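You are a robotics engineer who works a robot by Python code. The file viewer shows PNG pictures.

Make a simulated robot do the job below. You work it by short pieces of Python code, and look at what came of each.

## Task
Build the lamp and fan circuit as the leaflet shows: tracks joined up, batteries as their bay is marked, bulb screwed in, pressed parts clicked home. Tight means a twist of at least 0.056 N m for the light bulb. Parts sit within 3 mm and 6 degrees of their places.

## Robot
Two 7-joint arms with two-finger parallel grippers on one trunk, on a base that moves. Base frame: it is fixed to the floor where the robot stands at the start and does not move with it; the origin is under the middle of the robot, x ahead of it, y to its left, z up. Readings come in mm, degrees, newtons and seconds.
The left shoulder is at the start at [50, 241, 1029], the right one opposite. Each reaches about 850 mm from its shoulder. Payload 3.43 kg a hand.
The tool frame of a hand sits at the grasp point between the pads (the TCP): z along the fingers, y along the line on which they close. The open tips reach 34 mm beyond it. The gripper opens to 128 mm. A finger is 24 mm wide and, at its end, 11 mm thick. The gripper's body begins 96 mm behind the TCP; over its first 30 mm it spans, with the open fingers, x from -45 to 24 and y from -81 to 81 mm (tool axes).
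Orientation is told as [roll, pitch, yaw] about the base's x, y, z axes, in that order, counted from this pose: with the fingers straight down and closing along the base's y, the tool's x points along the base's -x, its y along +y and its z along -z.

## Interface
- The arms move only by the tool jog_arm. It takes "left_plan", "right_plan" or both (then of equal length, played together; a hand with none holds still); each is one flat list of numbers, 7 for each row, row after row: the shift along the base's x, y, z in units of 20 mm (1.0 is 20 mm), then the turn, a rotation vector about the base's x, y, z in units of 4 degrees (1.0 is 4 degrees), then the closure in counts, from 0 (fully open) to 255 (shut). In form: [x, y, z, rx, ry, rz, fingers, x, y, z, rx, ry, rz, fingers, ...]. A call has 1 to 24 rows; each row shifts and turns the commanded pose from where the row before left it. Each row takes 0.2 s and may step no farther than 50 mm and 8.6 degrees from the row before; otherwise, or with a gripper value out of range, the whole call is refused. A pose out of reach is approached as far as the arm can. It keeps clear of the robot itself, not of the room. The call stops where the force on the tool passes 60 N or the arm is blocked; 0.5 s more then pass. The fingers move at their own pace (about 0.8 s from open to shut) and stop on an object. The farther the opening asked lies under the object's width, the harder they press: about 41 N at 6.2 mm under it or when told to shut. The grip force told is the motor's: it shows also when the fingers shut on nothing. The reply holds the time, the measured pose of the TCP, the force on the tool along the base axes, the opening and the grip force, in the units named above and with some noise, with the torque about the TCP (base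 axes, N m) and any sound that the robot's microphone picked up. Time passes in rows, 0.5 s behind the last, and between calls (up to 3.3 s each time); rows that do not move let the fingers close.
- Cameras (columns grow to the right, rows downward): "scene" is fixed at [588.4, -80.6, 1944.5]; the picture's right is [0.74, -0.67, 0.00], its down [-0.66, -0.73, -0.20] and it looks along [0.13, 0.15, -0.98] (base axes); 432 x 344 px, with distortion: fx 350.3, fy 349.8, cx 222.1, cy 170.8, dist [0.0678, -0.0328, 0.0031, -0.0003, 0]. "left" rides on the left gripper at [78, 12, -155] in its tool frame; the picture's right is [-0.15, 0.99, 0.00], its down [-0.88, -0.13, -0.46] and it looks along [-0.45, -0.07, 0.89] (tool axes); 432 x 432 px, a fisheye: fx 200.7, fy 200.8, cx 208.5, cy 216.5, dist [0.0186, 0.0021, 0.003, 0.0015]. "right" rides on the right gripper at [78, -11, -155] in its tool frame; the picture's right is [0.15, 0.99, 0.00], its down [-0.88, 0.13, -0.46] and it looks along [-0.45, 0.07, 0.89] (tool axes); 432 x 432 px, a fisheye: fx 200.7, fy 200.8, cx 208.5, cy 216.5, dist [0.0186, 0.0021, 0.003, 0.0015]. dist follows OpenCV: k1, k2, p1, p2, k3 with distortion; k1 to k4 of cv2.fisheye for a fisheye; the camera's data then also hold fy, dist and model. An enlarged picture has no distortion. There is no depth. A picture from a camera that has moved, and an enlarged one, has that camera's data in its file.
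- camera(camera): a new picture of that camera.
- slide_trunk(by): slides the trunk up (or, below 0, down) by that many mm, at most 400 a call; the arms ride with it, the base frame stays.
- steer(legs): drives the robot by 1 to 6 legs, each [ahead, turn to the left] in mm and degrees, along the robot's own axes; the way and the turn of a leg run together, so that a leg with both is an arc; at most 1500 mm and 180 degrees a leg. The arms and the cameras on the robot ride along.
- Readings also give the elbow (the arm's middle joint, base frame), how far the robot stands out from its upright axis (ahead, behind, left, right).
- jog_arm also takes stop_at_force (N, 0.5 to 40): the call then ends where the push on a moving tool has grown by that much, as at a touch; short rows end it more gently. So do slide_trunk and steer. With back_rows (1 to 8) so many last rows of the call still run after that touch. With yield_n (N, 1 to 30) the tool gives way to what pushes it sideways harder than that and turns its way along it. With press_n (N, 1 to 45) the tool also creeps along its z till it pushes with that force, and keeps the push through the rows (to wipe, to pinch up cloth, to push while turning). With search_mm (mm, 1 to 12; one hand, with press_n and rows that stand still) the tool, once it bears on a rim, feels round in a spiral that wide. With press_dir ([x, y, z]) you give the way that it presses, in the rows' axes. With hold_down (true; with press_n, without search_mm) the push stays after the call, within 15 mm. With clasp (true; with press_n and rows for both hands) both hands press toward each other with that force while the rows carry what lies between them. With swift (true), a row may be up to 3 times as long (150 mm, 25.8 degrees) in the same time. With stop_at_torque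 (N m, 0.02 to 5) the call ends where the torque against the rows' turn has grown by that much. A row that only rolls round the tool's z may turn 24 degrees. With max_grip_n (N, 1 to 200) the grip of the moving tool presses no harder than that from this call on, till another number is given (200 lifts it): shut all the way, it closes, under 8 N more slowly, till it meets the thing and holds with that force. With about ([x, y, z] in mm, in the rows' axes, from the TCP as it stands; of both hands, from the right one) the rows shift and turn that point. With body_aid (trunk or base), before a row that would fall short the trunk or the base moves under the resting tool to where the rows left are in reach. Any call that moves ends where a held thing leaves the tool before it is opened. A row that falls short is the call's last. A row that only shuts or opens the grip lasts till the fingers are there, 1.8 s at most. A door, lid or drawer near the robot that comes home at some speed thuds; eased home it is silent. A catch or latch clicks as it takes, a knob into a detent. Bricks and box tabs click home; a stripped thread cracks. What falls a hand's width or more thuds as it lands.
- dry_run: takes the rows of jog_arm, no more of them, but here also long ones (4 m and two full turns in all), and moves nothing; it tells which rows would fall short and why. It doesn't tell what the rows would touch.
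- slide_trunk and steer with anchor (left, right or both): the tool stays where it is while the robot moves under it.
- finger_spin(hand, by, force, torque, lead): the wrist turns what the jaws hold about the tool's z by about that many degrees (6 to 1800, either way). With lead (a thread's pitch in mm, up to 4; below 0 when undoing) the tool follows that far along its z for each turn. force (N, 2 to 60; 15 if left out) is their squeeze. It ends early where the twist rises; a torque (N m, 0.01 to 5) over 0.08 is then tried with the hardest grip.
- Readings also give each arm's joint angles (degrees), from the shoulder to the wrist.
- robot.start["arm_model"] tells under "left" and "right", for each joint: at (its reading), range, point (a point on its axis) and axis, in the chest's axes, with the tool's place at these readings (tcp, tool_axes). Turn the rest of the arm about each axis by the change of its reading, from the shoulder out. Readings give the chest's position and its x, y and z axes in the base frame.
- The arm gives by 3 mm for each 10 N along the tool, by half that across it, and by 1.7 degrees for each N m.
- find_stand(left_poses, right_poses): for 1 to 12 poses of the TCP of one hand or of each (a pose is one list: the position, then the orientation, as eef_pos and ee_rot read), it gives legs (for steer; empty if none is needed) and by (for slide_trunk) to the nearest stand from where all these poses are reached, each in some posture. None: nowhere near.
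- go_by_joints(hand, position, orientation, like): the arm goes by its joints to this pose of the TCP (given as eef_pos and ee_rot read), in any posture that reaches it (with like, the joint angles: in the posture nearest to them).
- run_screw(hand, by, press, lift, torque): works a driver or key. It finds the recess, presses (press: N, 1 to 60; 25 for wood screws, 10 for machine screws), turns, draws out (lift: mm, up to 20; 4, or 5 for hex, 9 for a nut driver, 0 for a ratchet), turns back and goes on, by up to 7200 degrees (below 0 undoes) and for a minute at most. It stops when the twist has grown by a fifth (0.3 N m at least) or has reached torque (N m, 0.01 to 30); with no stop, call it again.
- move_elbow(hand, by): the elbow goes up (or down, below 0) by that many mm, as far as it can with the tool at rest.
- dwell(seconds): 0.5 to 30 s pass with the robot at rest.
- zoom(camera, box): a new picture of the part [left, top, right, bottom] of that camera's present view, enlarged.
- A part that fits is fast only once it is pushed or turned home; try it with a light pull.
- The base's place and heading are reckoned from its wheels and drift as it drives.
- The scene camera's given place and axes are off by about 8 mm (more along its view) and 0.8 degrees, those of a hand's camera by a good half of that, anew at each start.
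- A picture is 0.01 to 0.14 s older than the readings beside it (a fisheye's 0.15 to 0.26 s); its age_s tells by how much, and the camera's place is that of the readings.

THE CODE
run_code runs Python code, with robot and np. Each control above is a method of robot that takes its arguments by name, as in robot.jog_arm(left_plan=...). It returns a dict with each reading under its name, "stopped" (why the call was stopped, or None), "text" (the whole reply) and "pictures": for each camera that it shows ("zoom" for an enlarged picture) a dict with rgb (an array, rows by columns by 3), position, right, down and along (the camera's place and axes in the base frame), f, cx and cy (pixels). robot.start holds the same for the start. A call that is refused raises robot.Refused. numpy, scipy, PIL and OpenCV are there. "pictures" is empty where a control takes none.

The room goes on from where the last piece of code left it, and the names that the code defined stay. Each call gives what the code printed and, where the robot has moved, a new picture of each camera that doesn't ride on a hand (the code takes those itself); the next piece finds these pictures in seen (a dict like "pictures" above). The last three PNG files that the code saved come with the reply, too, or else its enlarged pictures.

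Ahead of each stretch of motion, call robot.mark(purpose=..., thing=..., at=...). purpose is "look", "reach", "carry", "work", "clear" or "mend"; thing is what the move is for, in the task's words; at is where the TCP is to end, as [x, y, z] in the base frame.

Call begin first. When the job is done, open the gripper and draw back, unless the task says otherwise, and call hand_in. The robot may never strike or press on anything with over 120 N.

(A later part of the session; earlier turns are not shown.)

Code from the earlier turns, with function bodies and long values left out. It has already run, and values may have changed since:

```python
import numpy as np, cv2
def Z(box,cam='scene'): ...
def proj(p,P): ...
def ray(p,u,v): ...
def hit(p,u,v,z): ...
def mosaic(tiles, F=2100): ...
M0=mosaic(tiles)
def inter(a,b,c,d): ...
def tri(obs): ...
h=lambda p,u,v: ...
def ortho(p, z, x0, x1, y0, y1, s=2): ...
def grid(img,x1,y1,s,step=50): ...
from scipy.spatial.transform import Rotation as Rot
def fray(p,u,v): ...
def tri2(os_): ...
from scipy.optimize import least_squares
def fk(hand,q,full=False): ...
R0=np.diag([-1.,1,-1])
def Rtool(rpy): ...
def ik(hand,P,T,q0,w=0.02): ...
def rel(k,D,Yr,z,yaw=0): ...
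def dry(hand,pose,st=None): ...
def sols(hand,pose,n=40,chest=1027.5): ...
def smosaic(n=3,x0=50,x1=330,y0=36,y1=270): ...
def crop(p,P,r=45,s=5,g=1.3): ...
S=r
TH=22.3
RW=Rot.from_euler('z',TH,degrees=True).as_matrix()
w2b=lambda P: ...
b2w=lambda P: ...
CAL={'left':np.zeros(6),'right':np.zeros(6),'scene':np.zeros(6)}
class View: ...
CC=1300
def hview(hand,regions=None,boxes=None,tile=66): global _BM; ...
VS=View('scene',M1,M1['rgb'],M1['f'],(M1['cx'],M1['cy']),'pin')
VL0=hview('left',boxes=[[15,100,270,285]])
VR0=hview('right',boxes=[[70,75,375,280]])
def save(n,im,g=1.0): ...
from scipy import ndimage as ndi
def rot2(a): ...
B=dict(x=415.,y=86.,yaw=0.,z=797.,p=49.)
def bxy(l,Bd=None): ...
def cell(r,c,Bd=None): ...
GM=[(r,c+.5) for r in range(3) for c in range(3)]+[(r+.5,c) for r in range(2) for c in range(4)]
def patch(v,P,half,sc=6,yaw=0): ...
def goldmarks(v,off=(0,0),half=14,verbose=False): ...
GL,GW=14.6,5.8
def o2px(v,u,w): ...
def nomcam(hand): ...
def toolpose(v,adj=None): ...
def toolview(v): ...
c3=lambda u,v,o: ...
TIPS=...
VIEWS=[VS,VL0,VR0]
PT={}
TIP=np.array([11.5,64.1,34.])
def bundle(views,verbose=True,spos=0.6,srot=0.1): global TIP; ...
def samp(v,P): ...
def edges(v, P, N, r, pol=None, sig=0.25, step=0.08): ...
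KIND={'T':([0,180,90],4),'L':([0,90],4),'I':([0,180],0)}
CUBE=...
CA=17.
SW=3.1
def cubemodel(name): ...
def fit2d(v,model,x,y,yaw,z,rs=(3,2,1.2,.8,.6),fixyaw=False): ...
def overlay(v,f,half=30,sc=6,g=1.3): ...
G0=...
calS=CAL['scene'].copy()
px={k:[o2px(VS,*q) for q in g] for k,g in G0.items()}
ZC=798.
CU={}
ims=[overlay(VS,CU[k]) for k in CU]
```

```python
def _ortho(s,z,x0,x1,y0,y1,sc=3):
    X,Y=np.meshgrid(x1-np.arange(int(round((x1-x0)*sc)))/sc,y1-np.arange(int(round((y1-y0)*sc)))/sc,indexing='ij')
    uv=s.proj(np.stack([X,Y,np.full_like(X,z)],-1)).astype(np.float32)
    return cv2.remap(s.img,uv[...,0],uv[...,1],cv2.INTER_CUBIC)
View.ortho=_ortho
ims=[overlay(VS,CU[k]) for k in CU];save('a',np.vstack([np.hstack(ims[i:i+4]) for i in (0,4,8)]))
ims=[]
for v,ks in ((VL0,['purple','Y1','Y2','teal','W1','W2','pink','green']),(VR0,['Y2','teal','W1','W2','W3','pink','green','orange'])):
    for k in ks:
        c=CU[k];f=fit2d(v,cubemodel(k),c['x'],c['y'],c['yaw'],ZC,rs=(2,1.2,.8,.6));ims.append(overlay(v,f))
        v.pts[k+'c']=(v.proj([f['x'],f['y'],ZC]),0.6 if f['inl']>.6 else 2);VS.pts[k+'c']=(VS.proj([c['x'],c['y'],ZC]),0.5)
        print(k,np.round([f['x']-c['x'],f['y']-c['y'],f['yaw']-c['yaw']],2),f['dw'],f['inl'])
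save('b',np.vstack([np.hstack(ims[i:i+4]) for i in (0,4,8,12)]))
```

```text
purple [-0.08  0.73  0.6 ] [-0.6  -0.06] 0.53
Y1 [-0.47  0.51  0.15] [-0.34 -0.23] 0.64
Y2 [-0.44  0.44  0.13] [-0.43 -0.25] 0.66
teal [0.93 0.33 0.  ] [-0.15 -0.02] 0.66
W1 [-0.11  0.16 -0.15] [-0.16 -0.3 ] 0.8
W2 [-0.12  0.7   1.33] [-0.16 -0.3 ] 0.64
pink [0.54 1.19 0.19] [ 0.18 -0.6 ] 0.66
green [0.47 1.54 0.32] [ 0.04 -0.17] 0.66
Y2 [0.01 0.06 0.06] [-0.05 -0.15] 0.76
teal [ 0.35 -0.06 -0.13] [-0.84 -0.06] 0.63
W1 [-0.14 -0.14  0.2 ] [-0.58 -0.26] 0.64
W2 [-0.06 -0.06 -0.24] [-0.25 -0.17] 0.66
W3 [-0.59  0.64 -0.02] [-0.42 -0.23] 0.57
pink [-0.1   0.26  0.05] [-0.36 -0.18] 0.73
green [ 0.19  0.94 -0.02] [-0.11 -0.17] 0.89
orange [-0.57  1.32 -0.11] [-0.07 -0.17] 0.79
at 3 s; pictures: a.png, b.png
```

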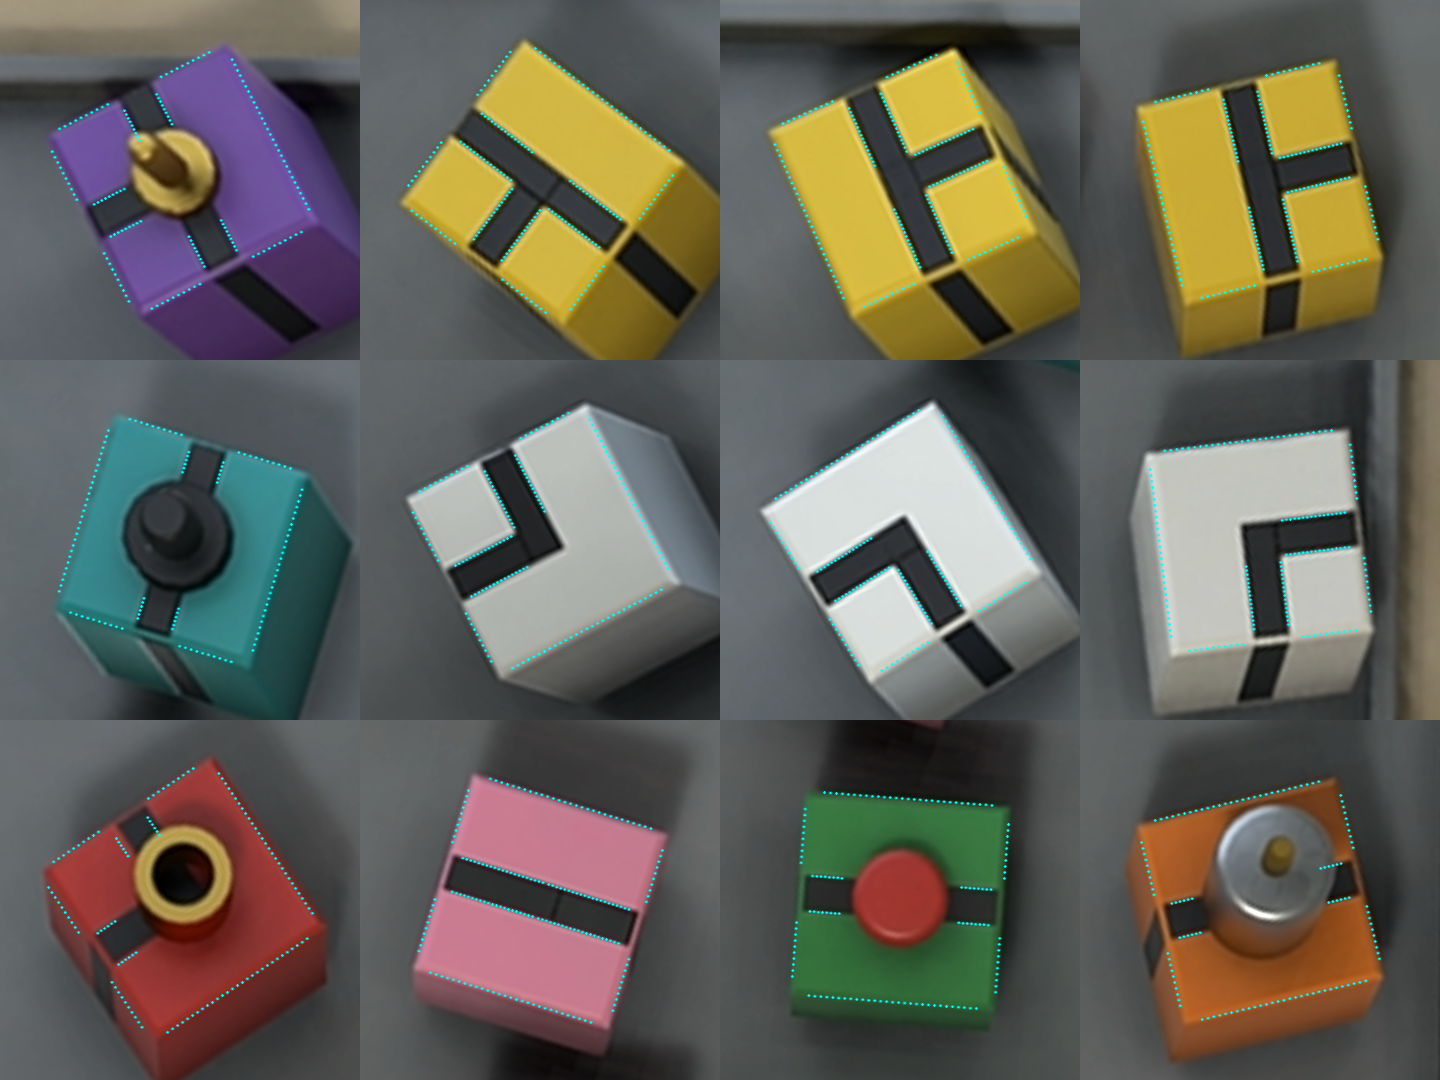

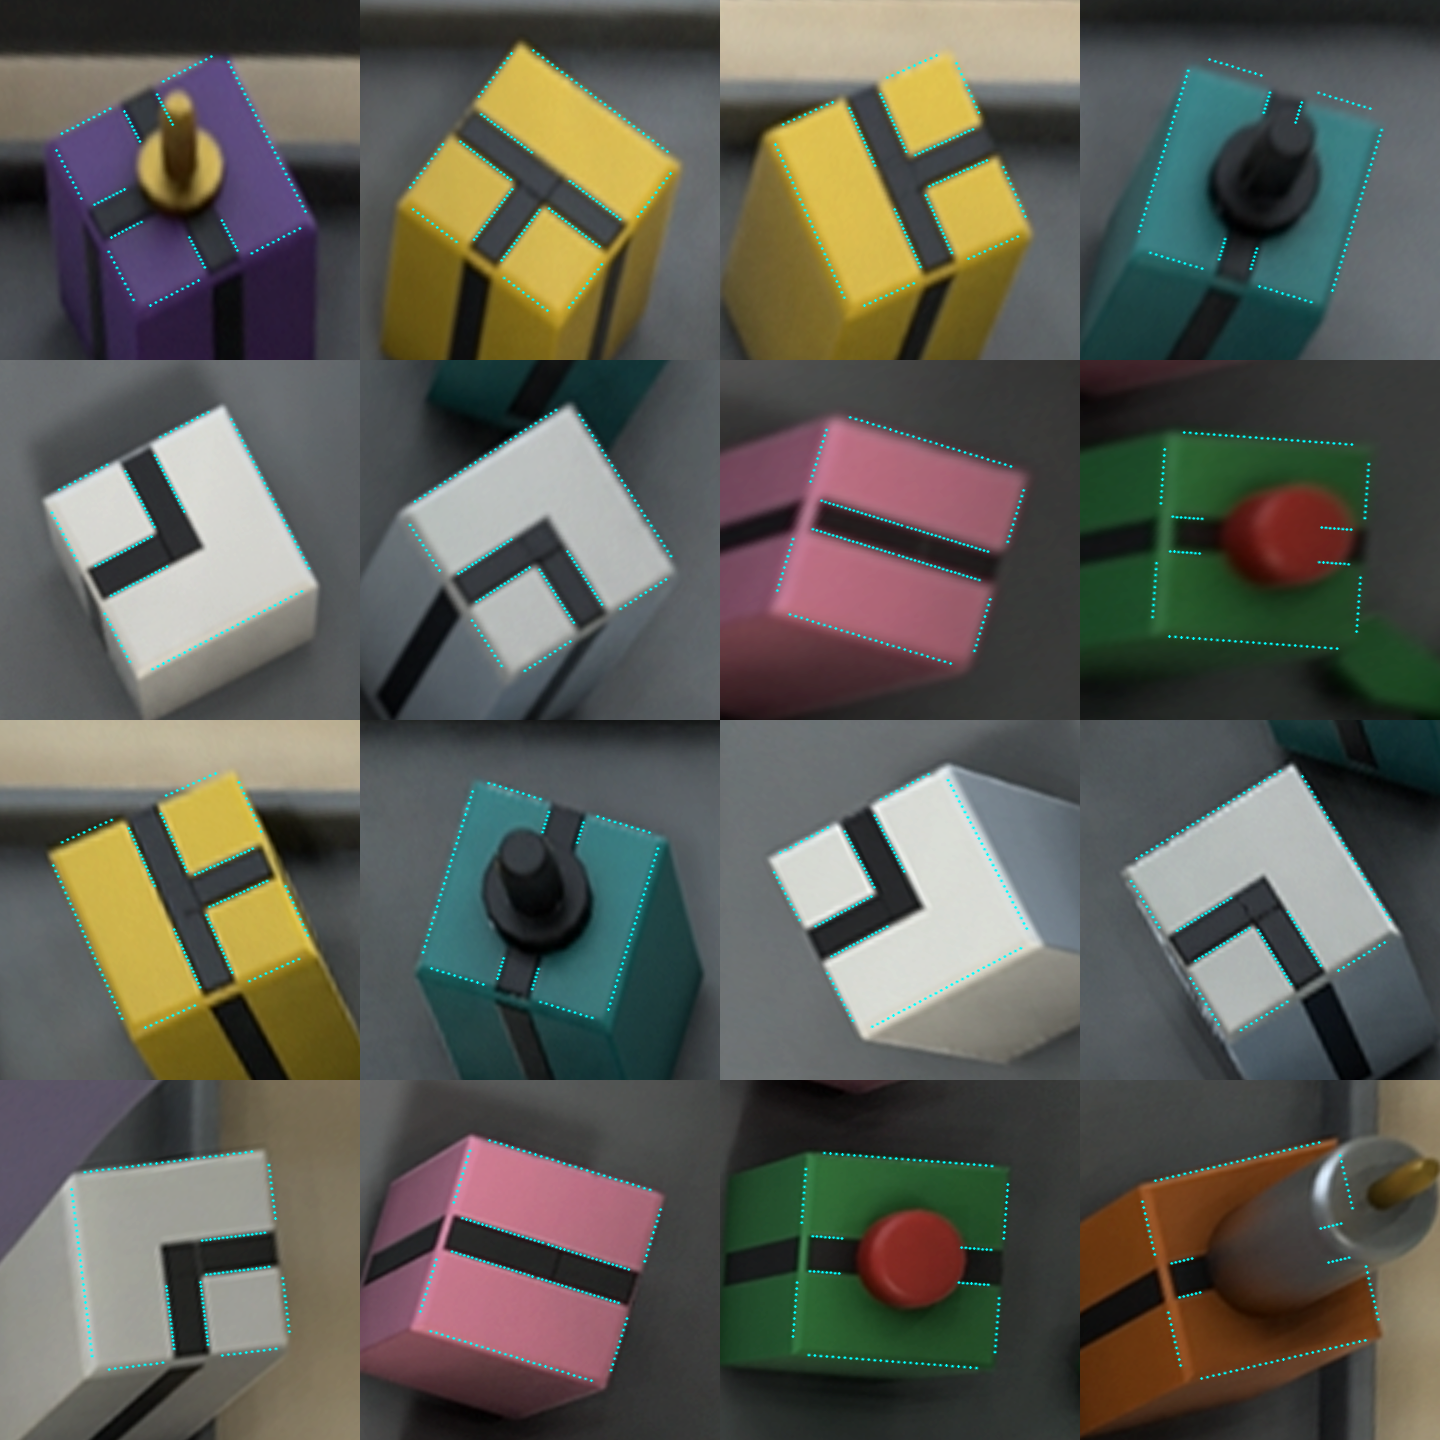

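```python
for v in VIEWS:
    for k in ['purple','Y1','Y2','W1','W2','W3','pink']: v.pts.pop(k,None)
bundle(VIEWS);print({k:v.round(1).tolist() for k,v in PT.items()})
def og(v,z,x0,x1,y0,y1,sc,step=10,g=1.3,gam=1.0):
    im=v.ortho(z,x0,x1,y0,y1,sc).astype(np.float32);im=(255*((im*g)/255).clip(0,1)**gam).astype(np.uint8).copy();Hh,Ww=im.shape[:2]
    for x in np.arange(np.ceil(x0/step)*step,x1,step):
        p=int(round((x1-x)*sc));cv2.line(im,(0,p),(8,p),(255,255,0),1);cv2.putText(im,'%d'%x,(10,p+4),0,.4,(255,255,0),1)
        for y in np.arange(np.ceil(y0/step)*step,y1,step): cv2.circle(im,(int(round((y1-y)*sc)),p),1,(255,255,0),-1)
    for y in np.arange(np.ceil(y0/step)*step,y1,step):
        p=int(round((y1-y)*sc));cv2.line(im,(p,0),(p,8),(255,255,0),1);cv2.putText(im,'%d'%y,(p-12,20),0,.4,(255,255,0),1)
    return im
for n,v in zip('abc',VIEWS): save(n,og(v,774,325,465,-125,35,8))
```

```text
scene 17 gold rms 0.07 pts rms 0.38 [0. 0. 0. 0. 0. 0.]
left 15 gold rms 0.24 pts rms 0.38 [-0.84 -0.09 -0.38 -0.02  0.12 -0.05]
right 16 gold rms 0.13 pts rms 0.32 [ 0.85  0.08  0.38  0.04 -0.07 -0.06]
left tips [[-0.1, 0.4], [-0.3, -0.5], [0.1, -0.0], [1.0, 0.5]]
right tips [[0.1, 0.4], [-0.3, -0.3], [0.0, -0.9], [-0.1, -0.1]]
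left [ 5.37 -2.55 -4.92  0.45 -0.19  0.23]
right [-1.96 -3.68  0.76  0.3  -0.   -0.13]
scene [-2.75 -0.56 -0.97  0.2   0.38  0.78]
{'x': 411.63, 'y': 87.0, 'yaw': -0.49, 'z': 787.89, 'p': 49.97} tip [11.44 64.1  34.01]
sd [0.6  0.68 1.31 0.17 0.15 0.09 0.53 0.61 1.27 0.15 0.13 0.09] [1.08 0.68 0.11 1.96 0.17]
{'W1': [365.7, 243.1, 799.0], 'W2': [538.5, 24.4, 797.1], 'W3': [574.6, -408.0, 797.4], 'Y1': [605.3, 159.2, 795.0], 'Y2': [618.5, 86.8, 800.5], 'btn': [324.3, -306.1, 801.4], 'fan': [299.6, -381.4, 782.7], 'horn': [530.2, 248.9, 789.9], 'l1': [589.9, -87.4, 793.5], 'l2': [610.5, -149.3, 794.3], 'l3': [537.7, -173.8, 796.6], 'l4': [518.7, -112.1, 791.0], 'pink': [378.7, -302.5, 797.8], 'purple': [629.9, 247.6, 799.5], 'shade': [461.0, -288.0, 803.6], 'sock': [545.7, -263.0, 807.9], 'W1c': [365.1, 243.8, 797.5], 'W2c': [538.4, 25.5, 797.0], 'W3c': [575.2, -407.7, 796.3], 'Y1c': [603.7, 159.2, 797.1], 'Y2c': [618.9, 89.2, 797.4], 'greenc': [324.4, -306.0, 796.2], 'orangec': [445.5, -394.1, 795.3], 'pinkc': [378.9, -302.4, 796.8], 'purplec': [629.9, 247.7, 797.2], 'tealc': [597.1, 10.7, 797.7]}
at 3 s; pictures: a.png, b.png, c.png
```

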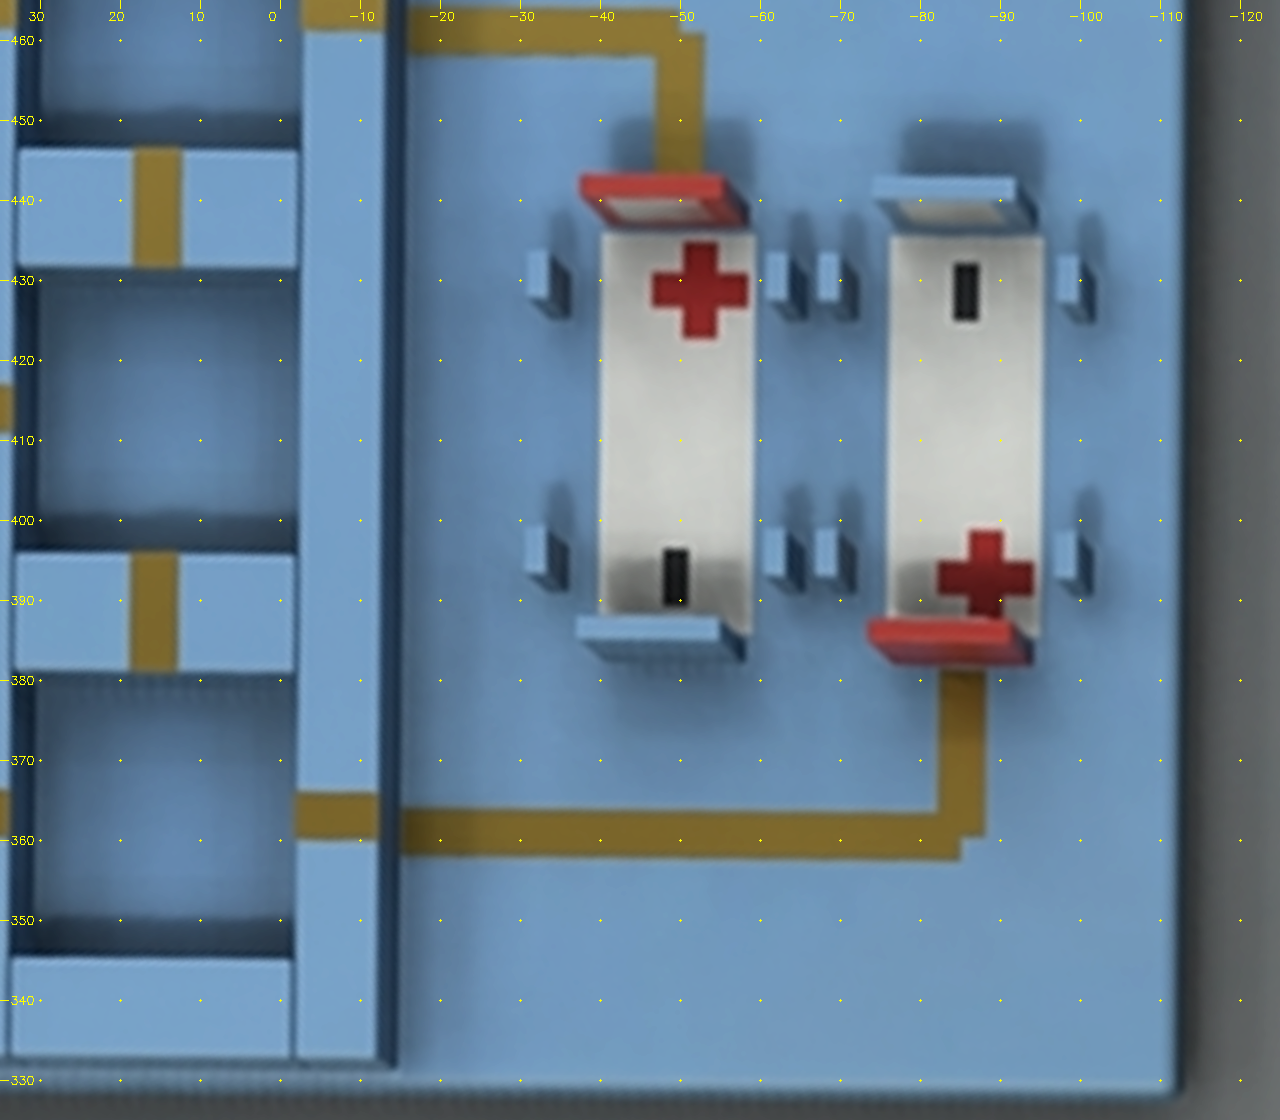

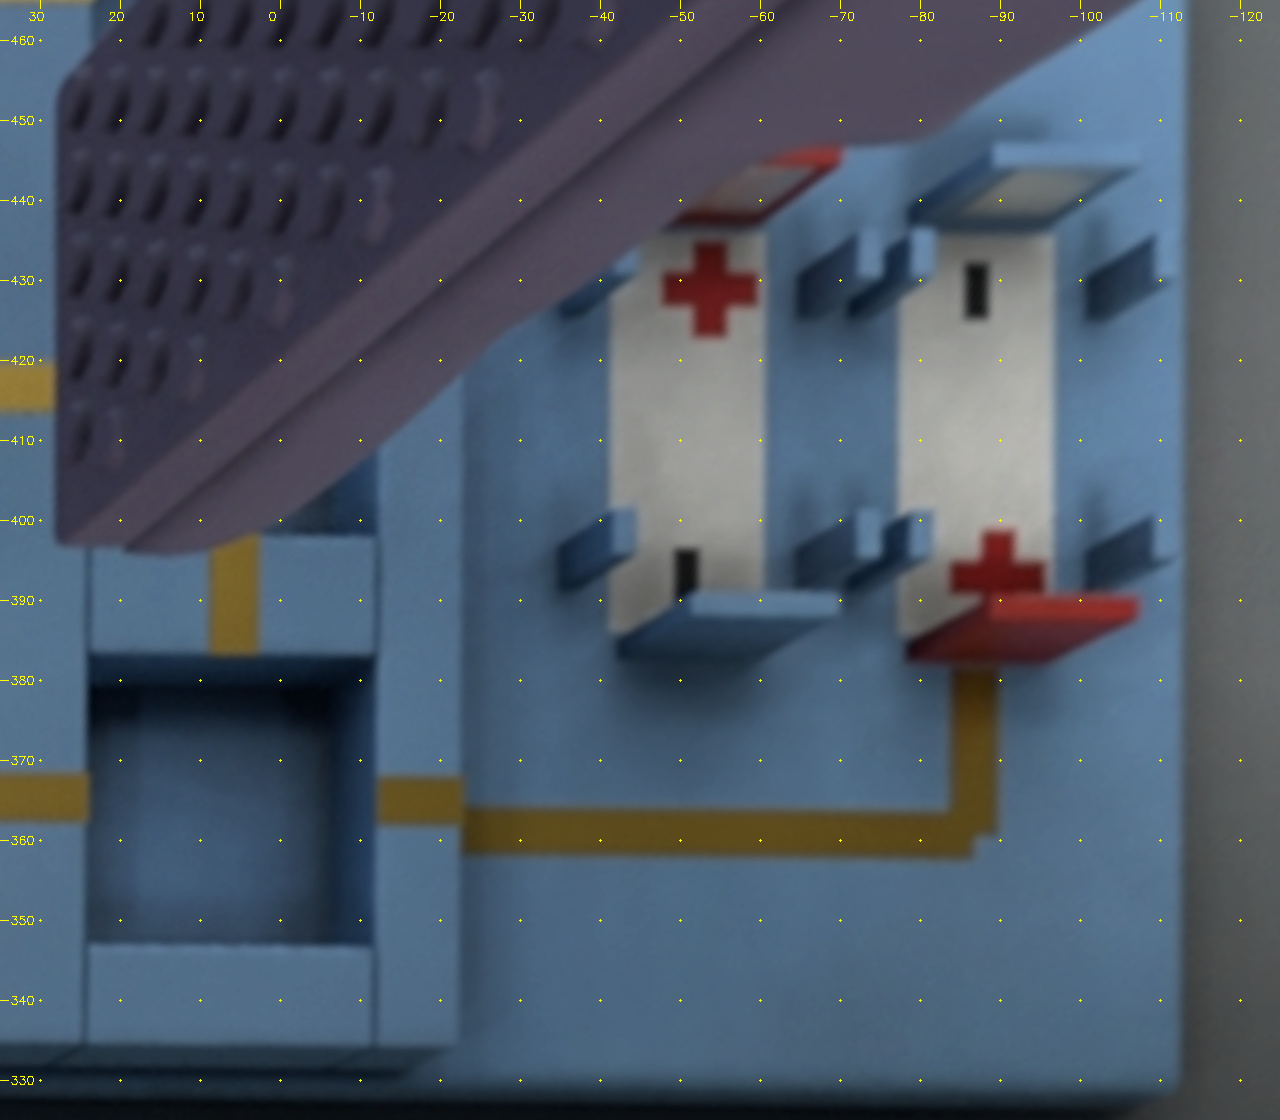

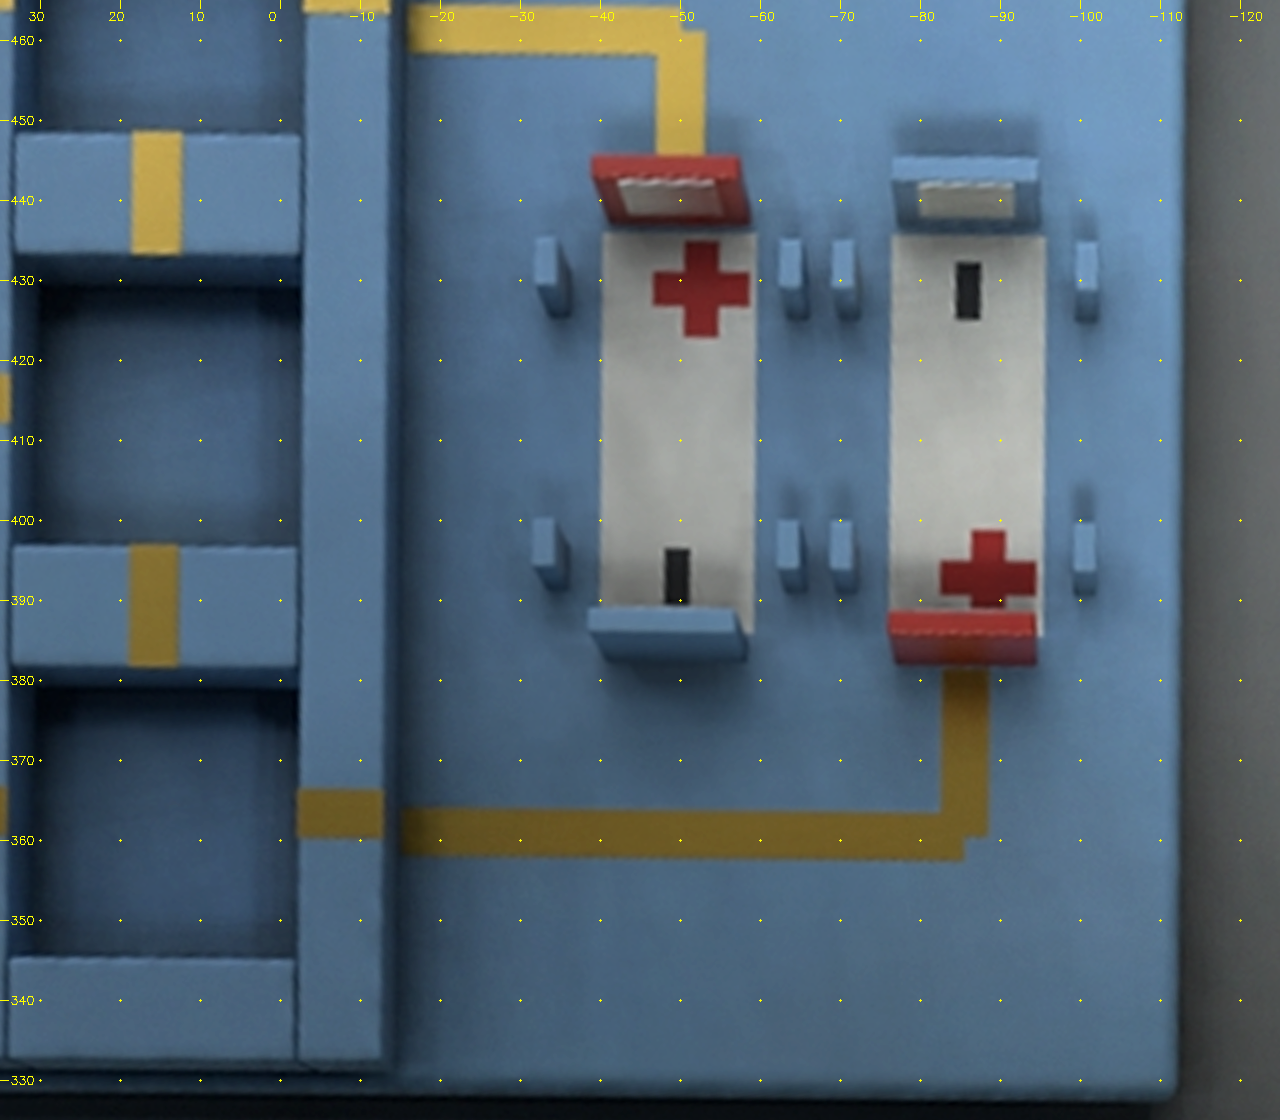

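```python
save('a',og(VL0,780,240,400,140,290,7));save('b',og(VR0,780,240,400,140,290,7));save('c',og(VS,780,240,400,140,290,7))
qL=np.array(S['left_joint angles'])
for tgt in ([300,173,900],[330,173,930]):
  for q0 in ([100,45,-75,130,-70,100,-92],[130,50,-105,130,-65,85,-100]):
    q1,e=ik('left',np.array(tgt)-[0,0,1029],Rtool([0,0,0]),np.array(q0,float));print(tgt,q1.round(),round(e,2))
    for s in np.linspace(0,1,6):
        P,T,pts=fk('left',qL+(q1-qL)*s,True);print('   ',(P+[0,0,1029]).round(),T[:,2].round(2),(pts[3]+[0,0,1029]).round())
print(tri2([VL0.ray((np.array([658,222])/2-[208.5,216.5])*5.9+CC),VR0.ray((np.array([1697-864,312])/2-[208.5,216.5])*5.8+CC)]))
```

```text
[300, 173, 900] [100.  49. -75. 133. -70. 101. -94.] 0.0
    [ 304.  215. 1092.] [ 0. -0. -1.] [ 114.  438. 1261.]
    [ 296.  322. 1070.] [ 0.09 -0.13 -0.99] [  40.  505. 1193.]
    [ 292.  348. 1008.] [ 0.09 -0.31 -0.94] [  31.  544. 1096.]
    [305. 297. 952.] [ 0.   -0.41 -0.91] [  91.  549. 1023.]
    [308. 219. 922.] [-0.08 -0.31 -0.95] [ 184.  521. 1011.]
    [300. 173. 900.] [-0.  0. -1.] [ 263.  464. 1070.]
[300, 173, 900] [ 128.   49. -106.  133.  -63.   84. -101.] 0.0
    [ 304.  215. 1092.] [ 0. -0. -1.] [ 114.  438. 1261.]
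    [ 300.  322. 1074.] [ 0.14 -0.19 -0.97] [  25.  506. 1189.]
    [ 305.  333. 1014.] [ 0.16 -0.43 -0.89] [  21.  545. 1088.]
    [321. 258. 969.] [ 0.05 -0.55 -0.83] [  95.  549. 1030.]
    [310. 176. 937.] [-0.07 -0.4  -0.91] [ 186.  519. 1058.]
    [300. 173. 900.] [ 0.  0. -1.] [ 225.  463. 1157.]
[330, 173, 930] [102.  47. -74. 125. -69. 105. -98.] 0.0
    [ 304.  215. 1092.] [ 0. -0. -1.] [ 114.  438. 1261.]
    [ 298.  325. 1079.] [ 0.1  -0.15 -0.98] [  38.  506. 1190.]
    [ 297.  356. 1021.] [ 0.11 -0.35 -0.93] [  33.  545. 1092.]
    [318. 308. 969.] [ 0.02 -0.45 -0.89] [  97.  548. 1020.]
    [330. 227. 944.] [-0.08 -0.34 -0.94] [ 194.  516. 1015.]
    [330. 173. 930.] [ 0. -0. -1.] [ 269.  455. 1081.]
[330, 173, 930] [ 129.   47. -104.  125.  -60.   88. -106.] 0.0
    [ 304.  215. 1092.] [ 0. -0. -1.] [ 114.  438. 1261.]
    [ 301.  325. 1082.] [ 0.15 -0.21 -0.97] [  25.  507. 1188.]
    [ 309.  341. 1026.] [ 0.17 -0.47 -0.87] [  24.  546. 1085.]
    [332. 269. 985.] [ 0.05 -0.58 -0.81] [ 101.  548. 1029.]
    [331. 184. 959.] [-0.08 -0.42 -0.9 ] [ 193.  515. 1061.]
    [330. 173. 930.] [ 0. -0. -1.] [ 228.  456. 1165.]
(array([208.2, 515.2, 806.1]), [7.3, 7.3])
at 3 s; pictures: a.png, b.png, c.png
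```

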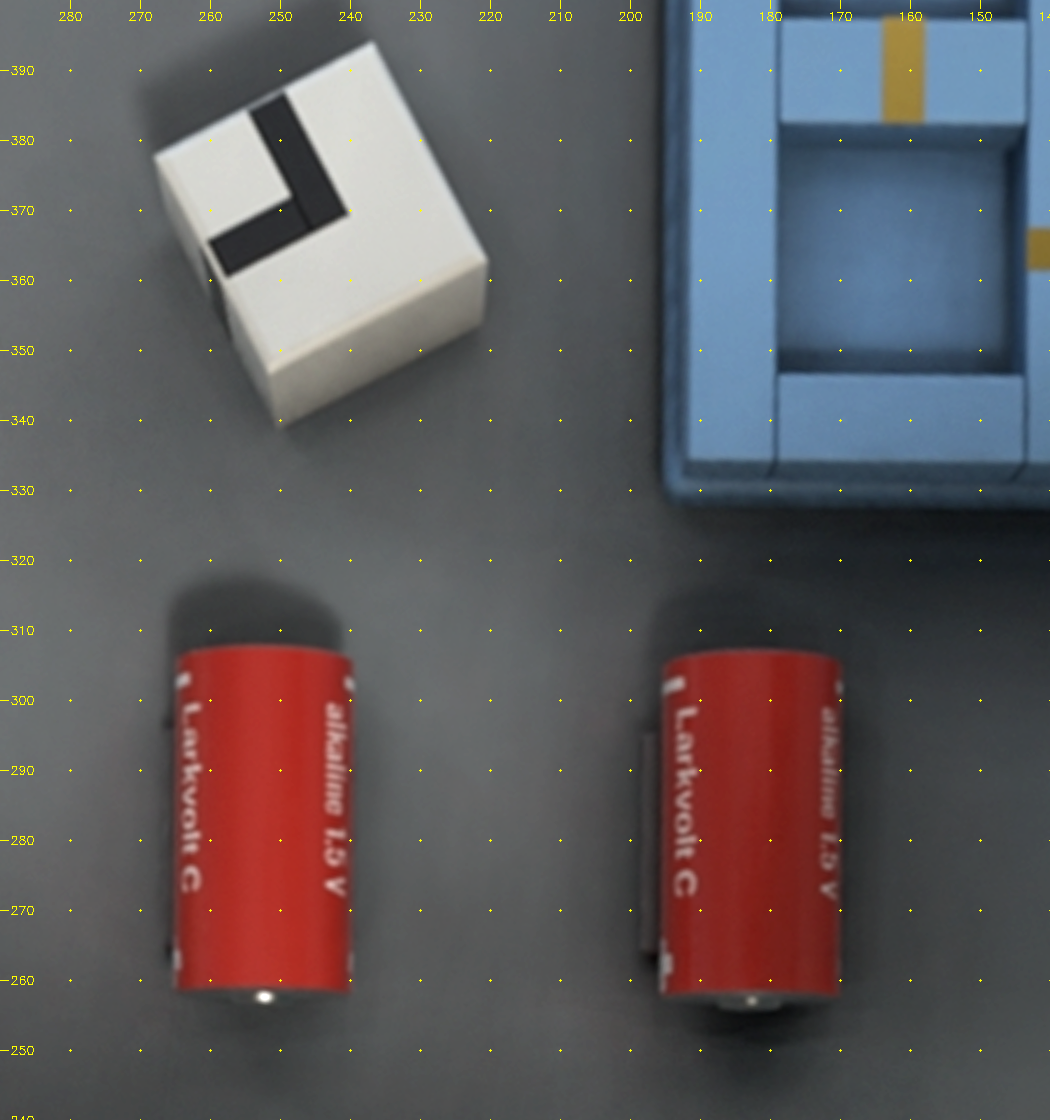

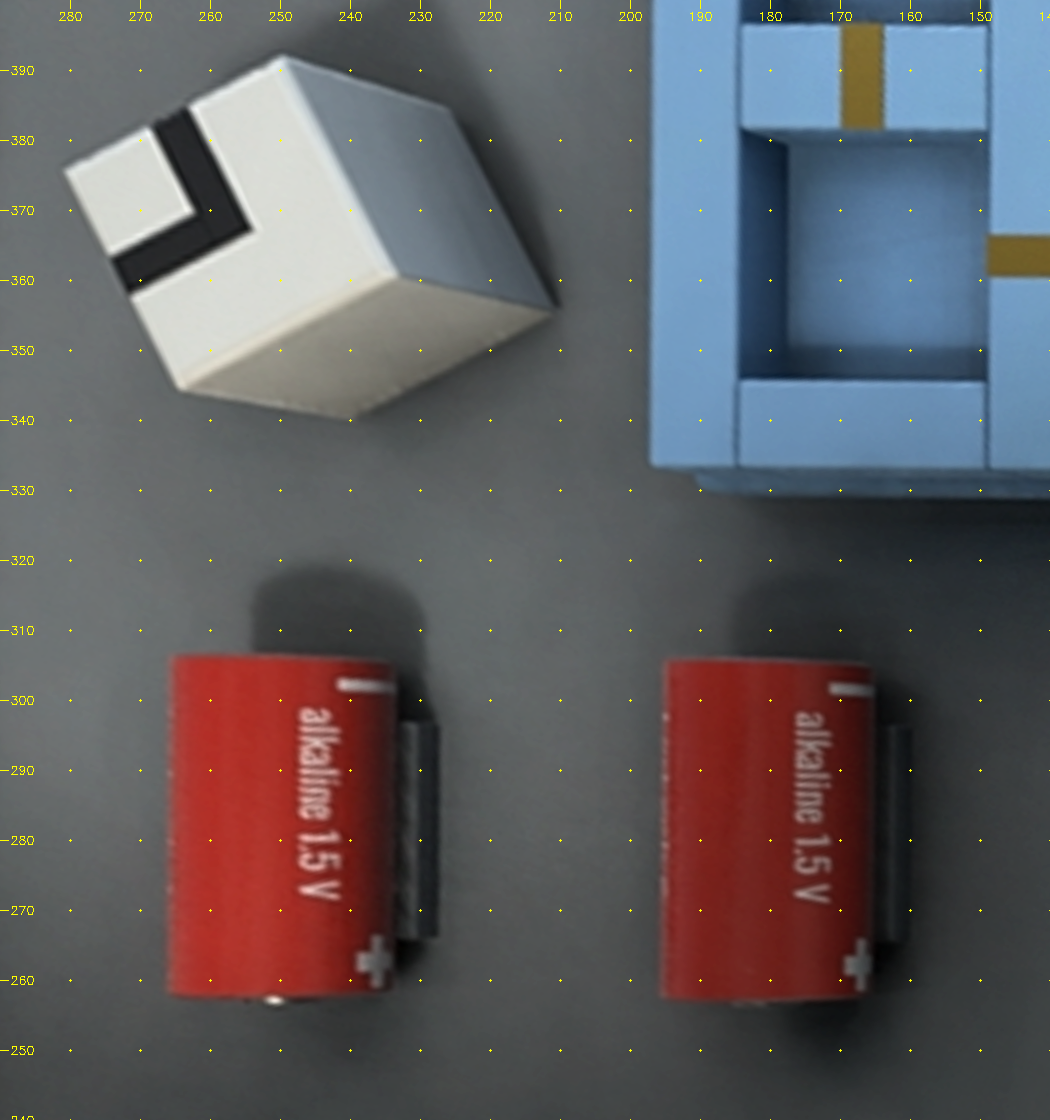

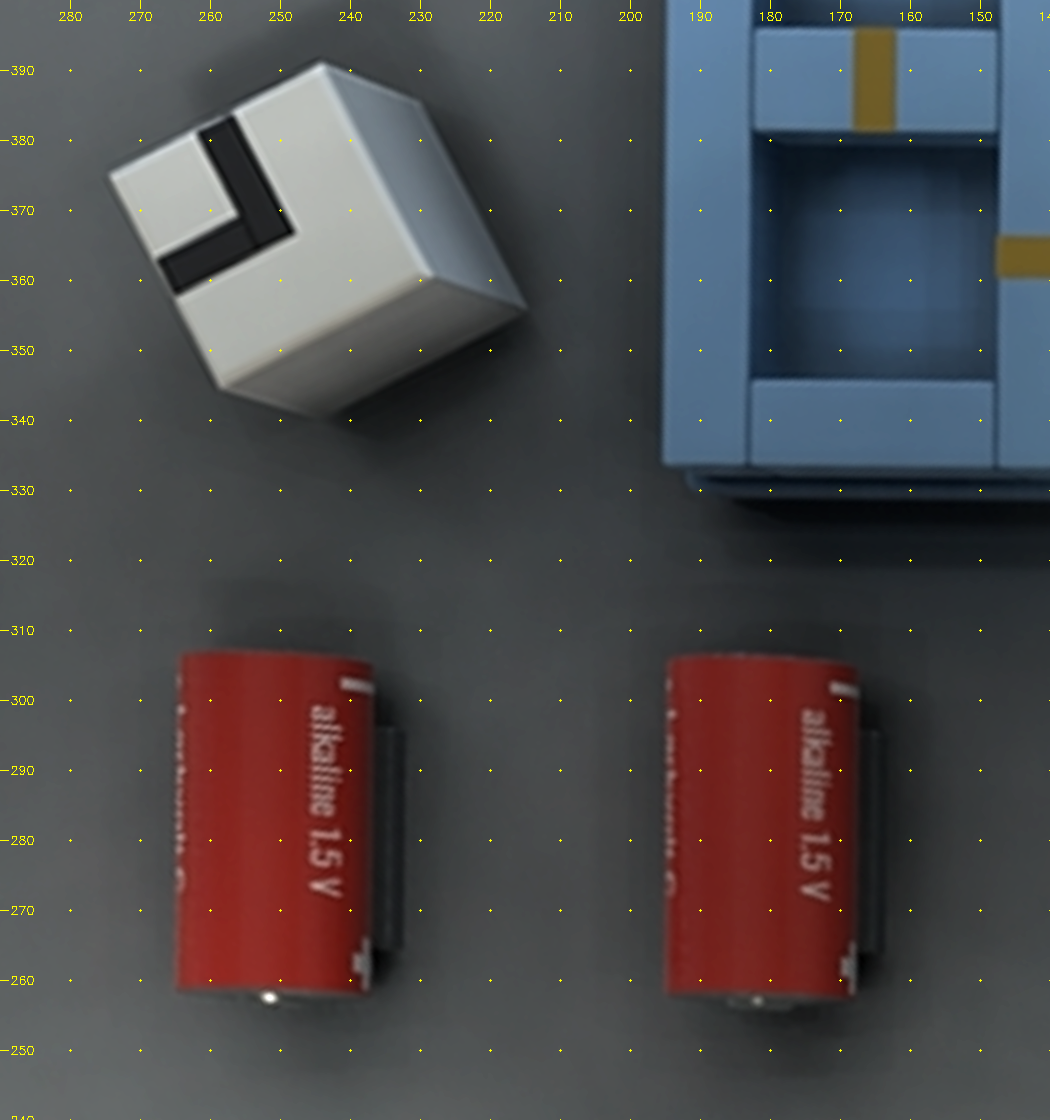

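```python
V00=View('scene',M0,M0['rgb'],M0['f'],(M0['cx'],M0['cy']),'pin')
save('a',np.hstack([og(v,870,100,700,300,700,1.2,50,1.0) for v in (V00,VL0,VR0)]))
```

```text
at 3 s; pictures: a.png
```

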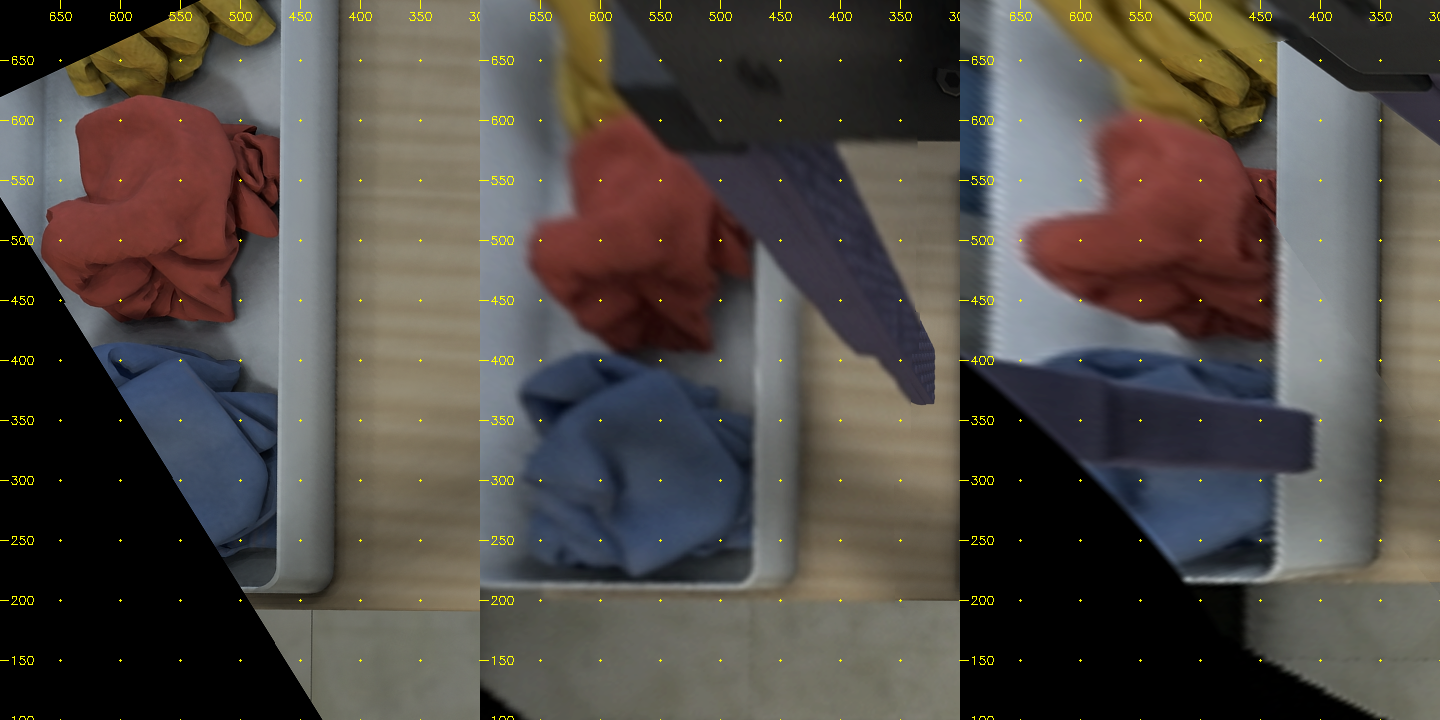

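```python
def Rw(yaw,tilt=(0,0)): return Rot.from_rotvec([tilt[0],tilt[1],0],degrees=True).as_matrix()@Rot.from_euler('z',yaw,degrees=True).as_matrix()@R0
def yawof(R): return np.degrees(np.arctan2(-R[1,0],-R[0,0]))
def meas(hand,r=None):
    r=r or S;return b2w(r[hand+'_eef_pos']),RW.T@Rtool(r[hand+'_ee_rot'])
def desc(P,R): return '%s yaw %.2f tilt(%.2f,%.2f)'%(np.round(P,2),yawof(R),np.degrees(R[0,2]),np.degrees(R[1,2]))
def show(r,hands=('left','right')):
    print('t',r['time_s'],'stopped:',r['stopped'],'| chest',b2w(r['chest position']).round(1))
    for hd in hands:
        print(' ',hd,desc(*meas(hd,r)),'F',(np.array(r[hd+'_force'])@RW).round(1),'M',(np.array(r[hd+'_moment'])@RW).round(2),'open',r[hd+'_opening'],'grip',r[hd+'_finger_force'],'q',np.round(r[hd+'_joint angles']))
    known=set(robot.start.keys())
    for k in r:
        if k not in known: print('  ',k,':',r[k])
    for l in r['text'].split('\n'):
        if l.split(':')[0] not in r: print('  >>',l)
def mark(p,t,P): robot.mark(purpose=p,thing=t,at=[round(float(x),1) for x in w2b(P)])
mark('reach','battery',[283,182.6,885])
q1,e=ik('left',np.array([283,182.6,885])-[0,0,1029],Rtool([0,0,0]),np.array([108,48,-84,133,-68,96,-94.]));print(q1,e)
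r=robot.go_by_joints(hand='left',position=[float(x) for x in w2b([283,182.6,885])],orientation=[0,0,TH-0.5],like=[float(x) for x in q1]);S=r;show(r)
```

```text
[106.56607739  53.48102618 -84.72855601 137.74289513 -69.54822914  94.99481072 -94.38235823] 0.0010663623344994825
t 7.7 stopped: None | chest [   1.1   -2.  1028.5]
  left [283.88 183.29 884.8 ] yaw -0.50 tilt(0.00,0.10) F [-0.6  0.6 -0.5] M [-0.01 -0.03 -0.04] open 128.2 grip 0.1 q [106.  54. -84. 138. -70.  96. -94.]
  right [ 366.12  -84.23 1064.5 ] yaw -0.20 tilt(-0.10,0.10) F [ 0.4  0.6 -0.4] M [-0.02 -0.04 -0.01] open 128.2 grip 0.1 q [117.  23. -72.  94. -60. 115. -98.]
at 8 s; pictures: scene
```

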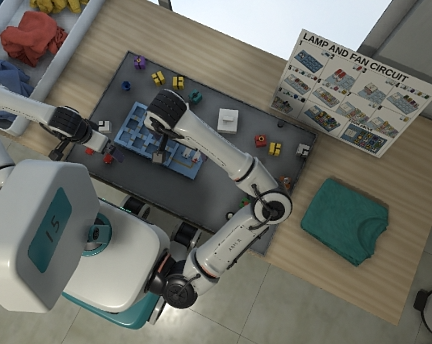

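```python
VL1=hview('left',regions=[([400,130,785],[75,130,5]),([281,215,780],[35,55,10]),([400,-60,780],[50,50,5])])
VR1=hview('right',regions=[([410,87,785],[75,100,5])])
print(desc(*toolpose(VL1)),'|',desc(*toolpose(VR1)),'| R0 raw',desc(*toolpose(VR0,np.zeros(6))))
GL,GW=14.8,5.7
for v in (VL1,VR1): v.pts={};v.gold=goldmarks(v);print(list(v.gold))
c=CU['W1'];f=fit2d(VL1,cubemodel('W1'),c['x'],c['y'],c['yaw'],797.2);print(f['x'],f['y'],f['inl'])
save('a',og(VL1,777.5,240,500,-120,290,3.5))
save('b',cv2.resize(VL1.raw,None,fx=2,fy=2))
```

```text
[285.29 183.53 884.96] yaw -0.43 tilt(0.06,0.13) | [ 364.98  -83.1  1065.49] yaw -0.35 tilt(-0.00,-0.03) | R0 raw [ 362.24  -83.77 1064.21] yaw -0.27 tilt(0.01,0.02)
[1, 2, 3, 4, 5, 10, 11, 12]
[0, 1, 2, 3, 4, 5, 6, 8, 9, 10, 11, 12, 13, 14, 15, 16]
368.27617041336345 244.28123869378163 0.68
at 8 s; pictures: a.png, b.png
```

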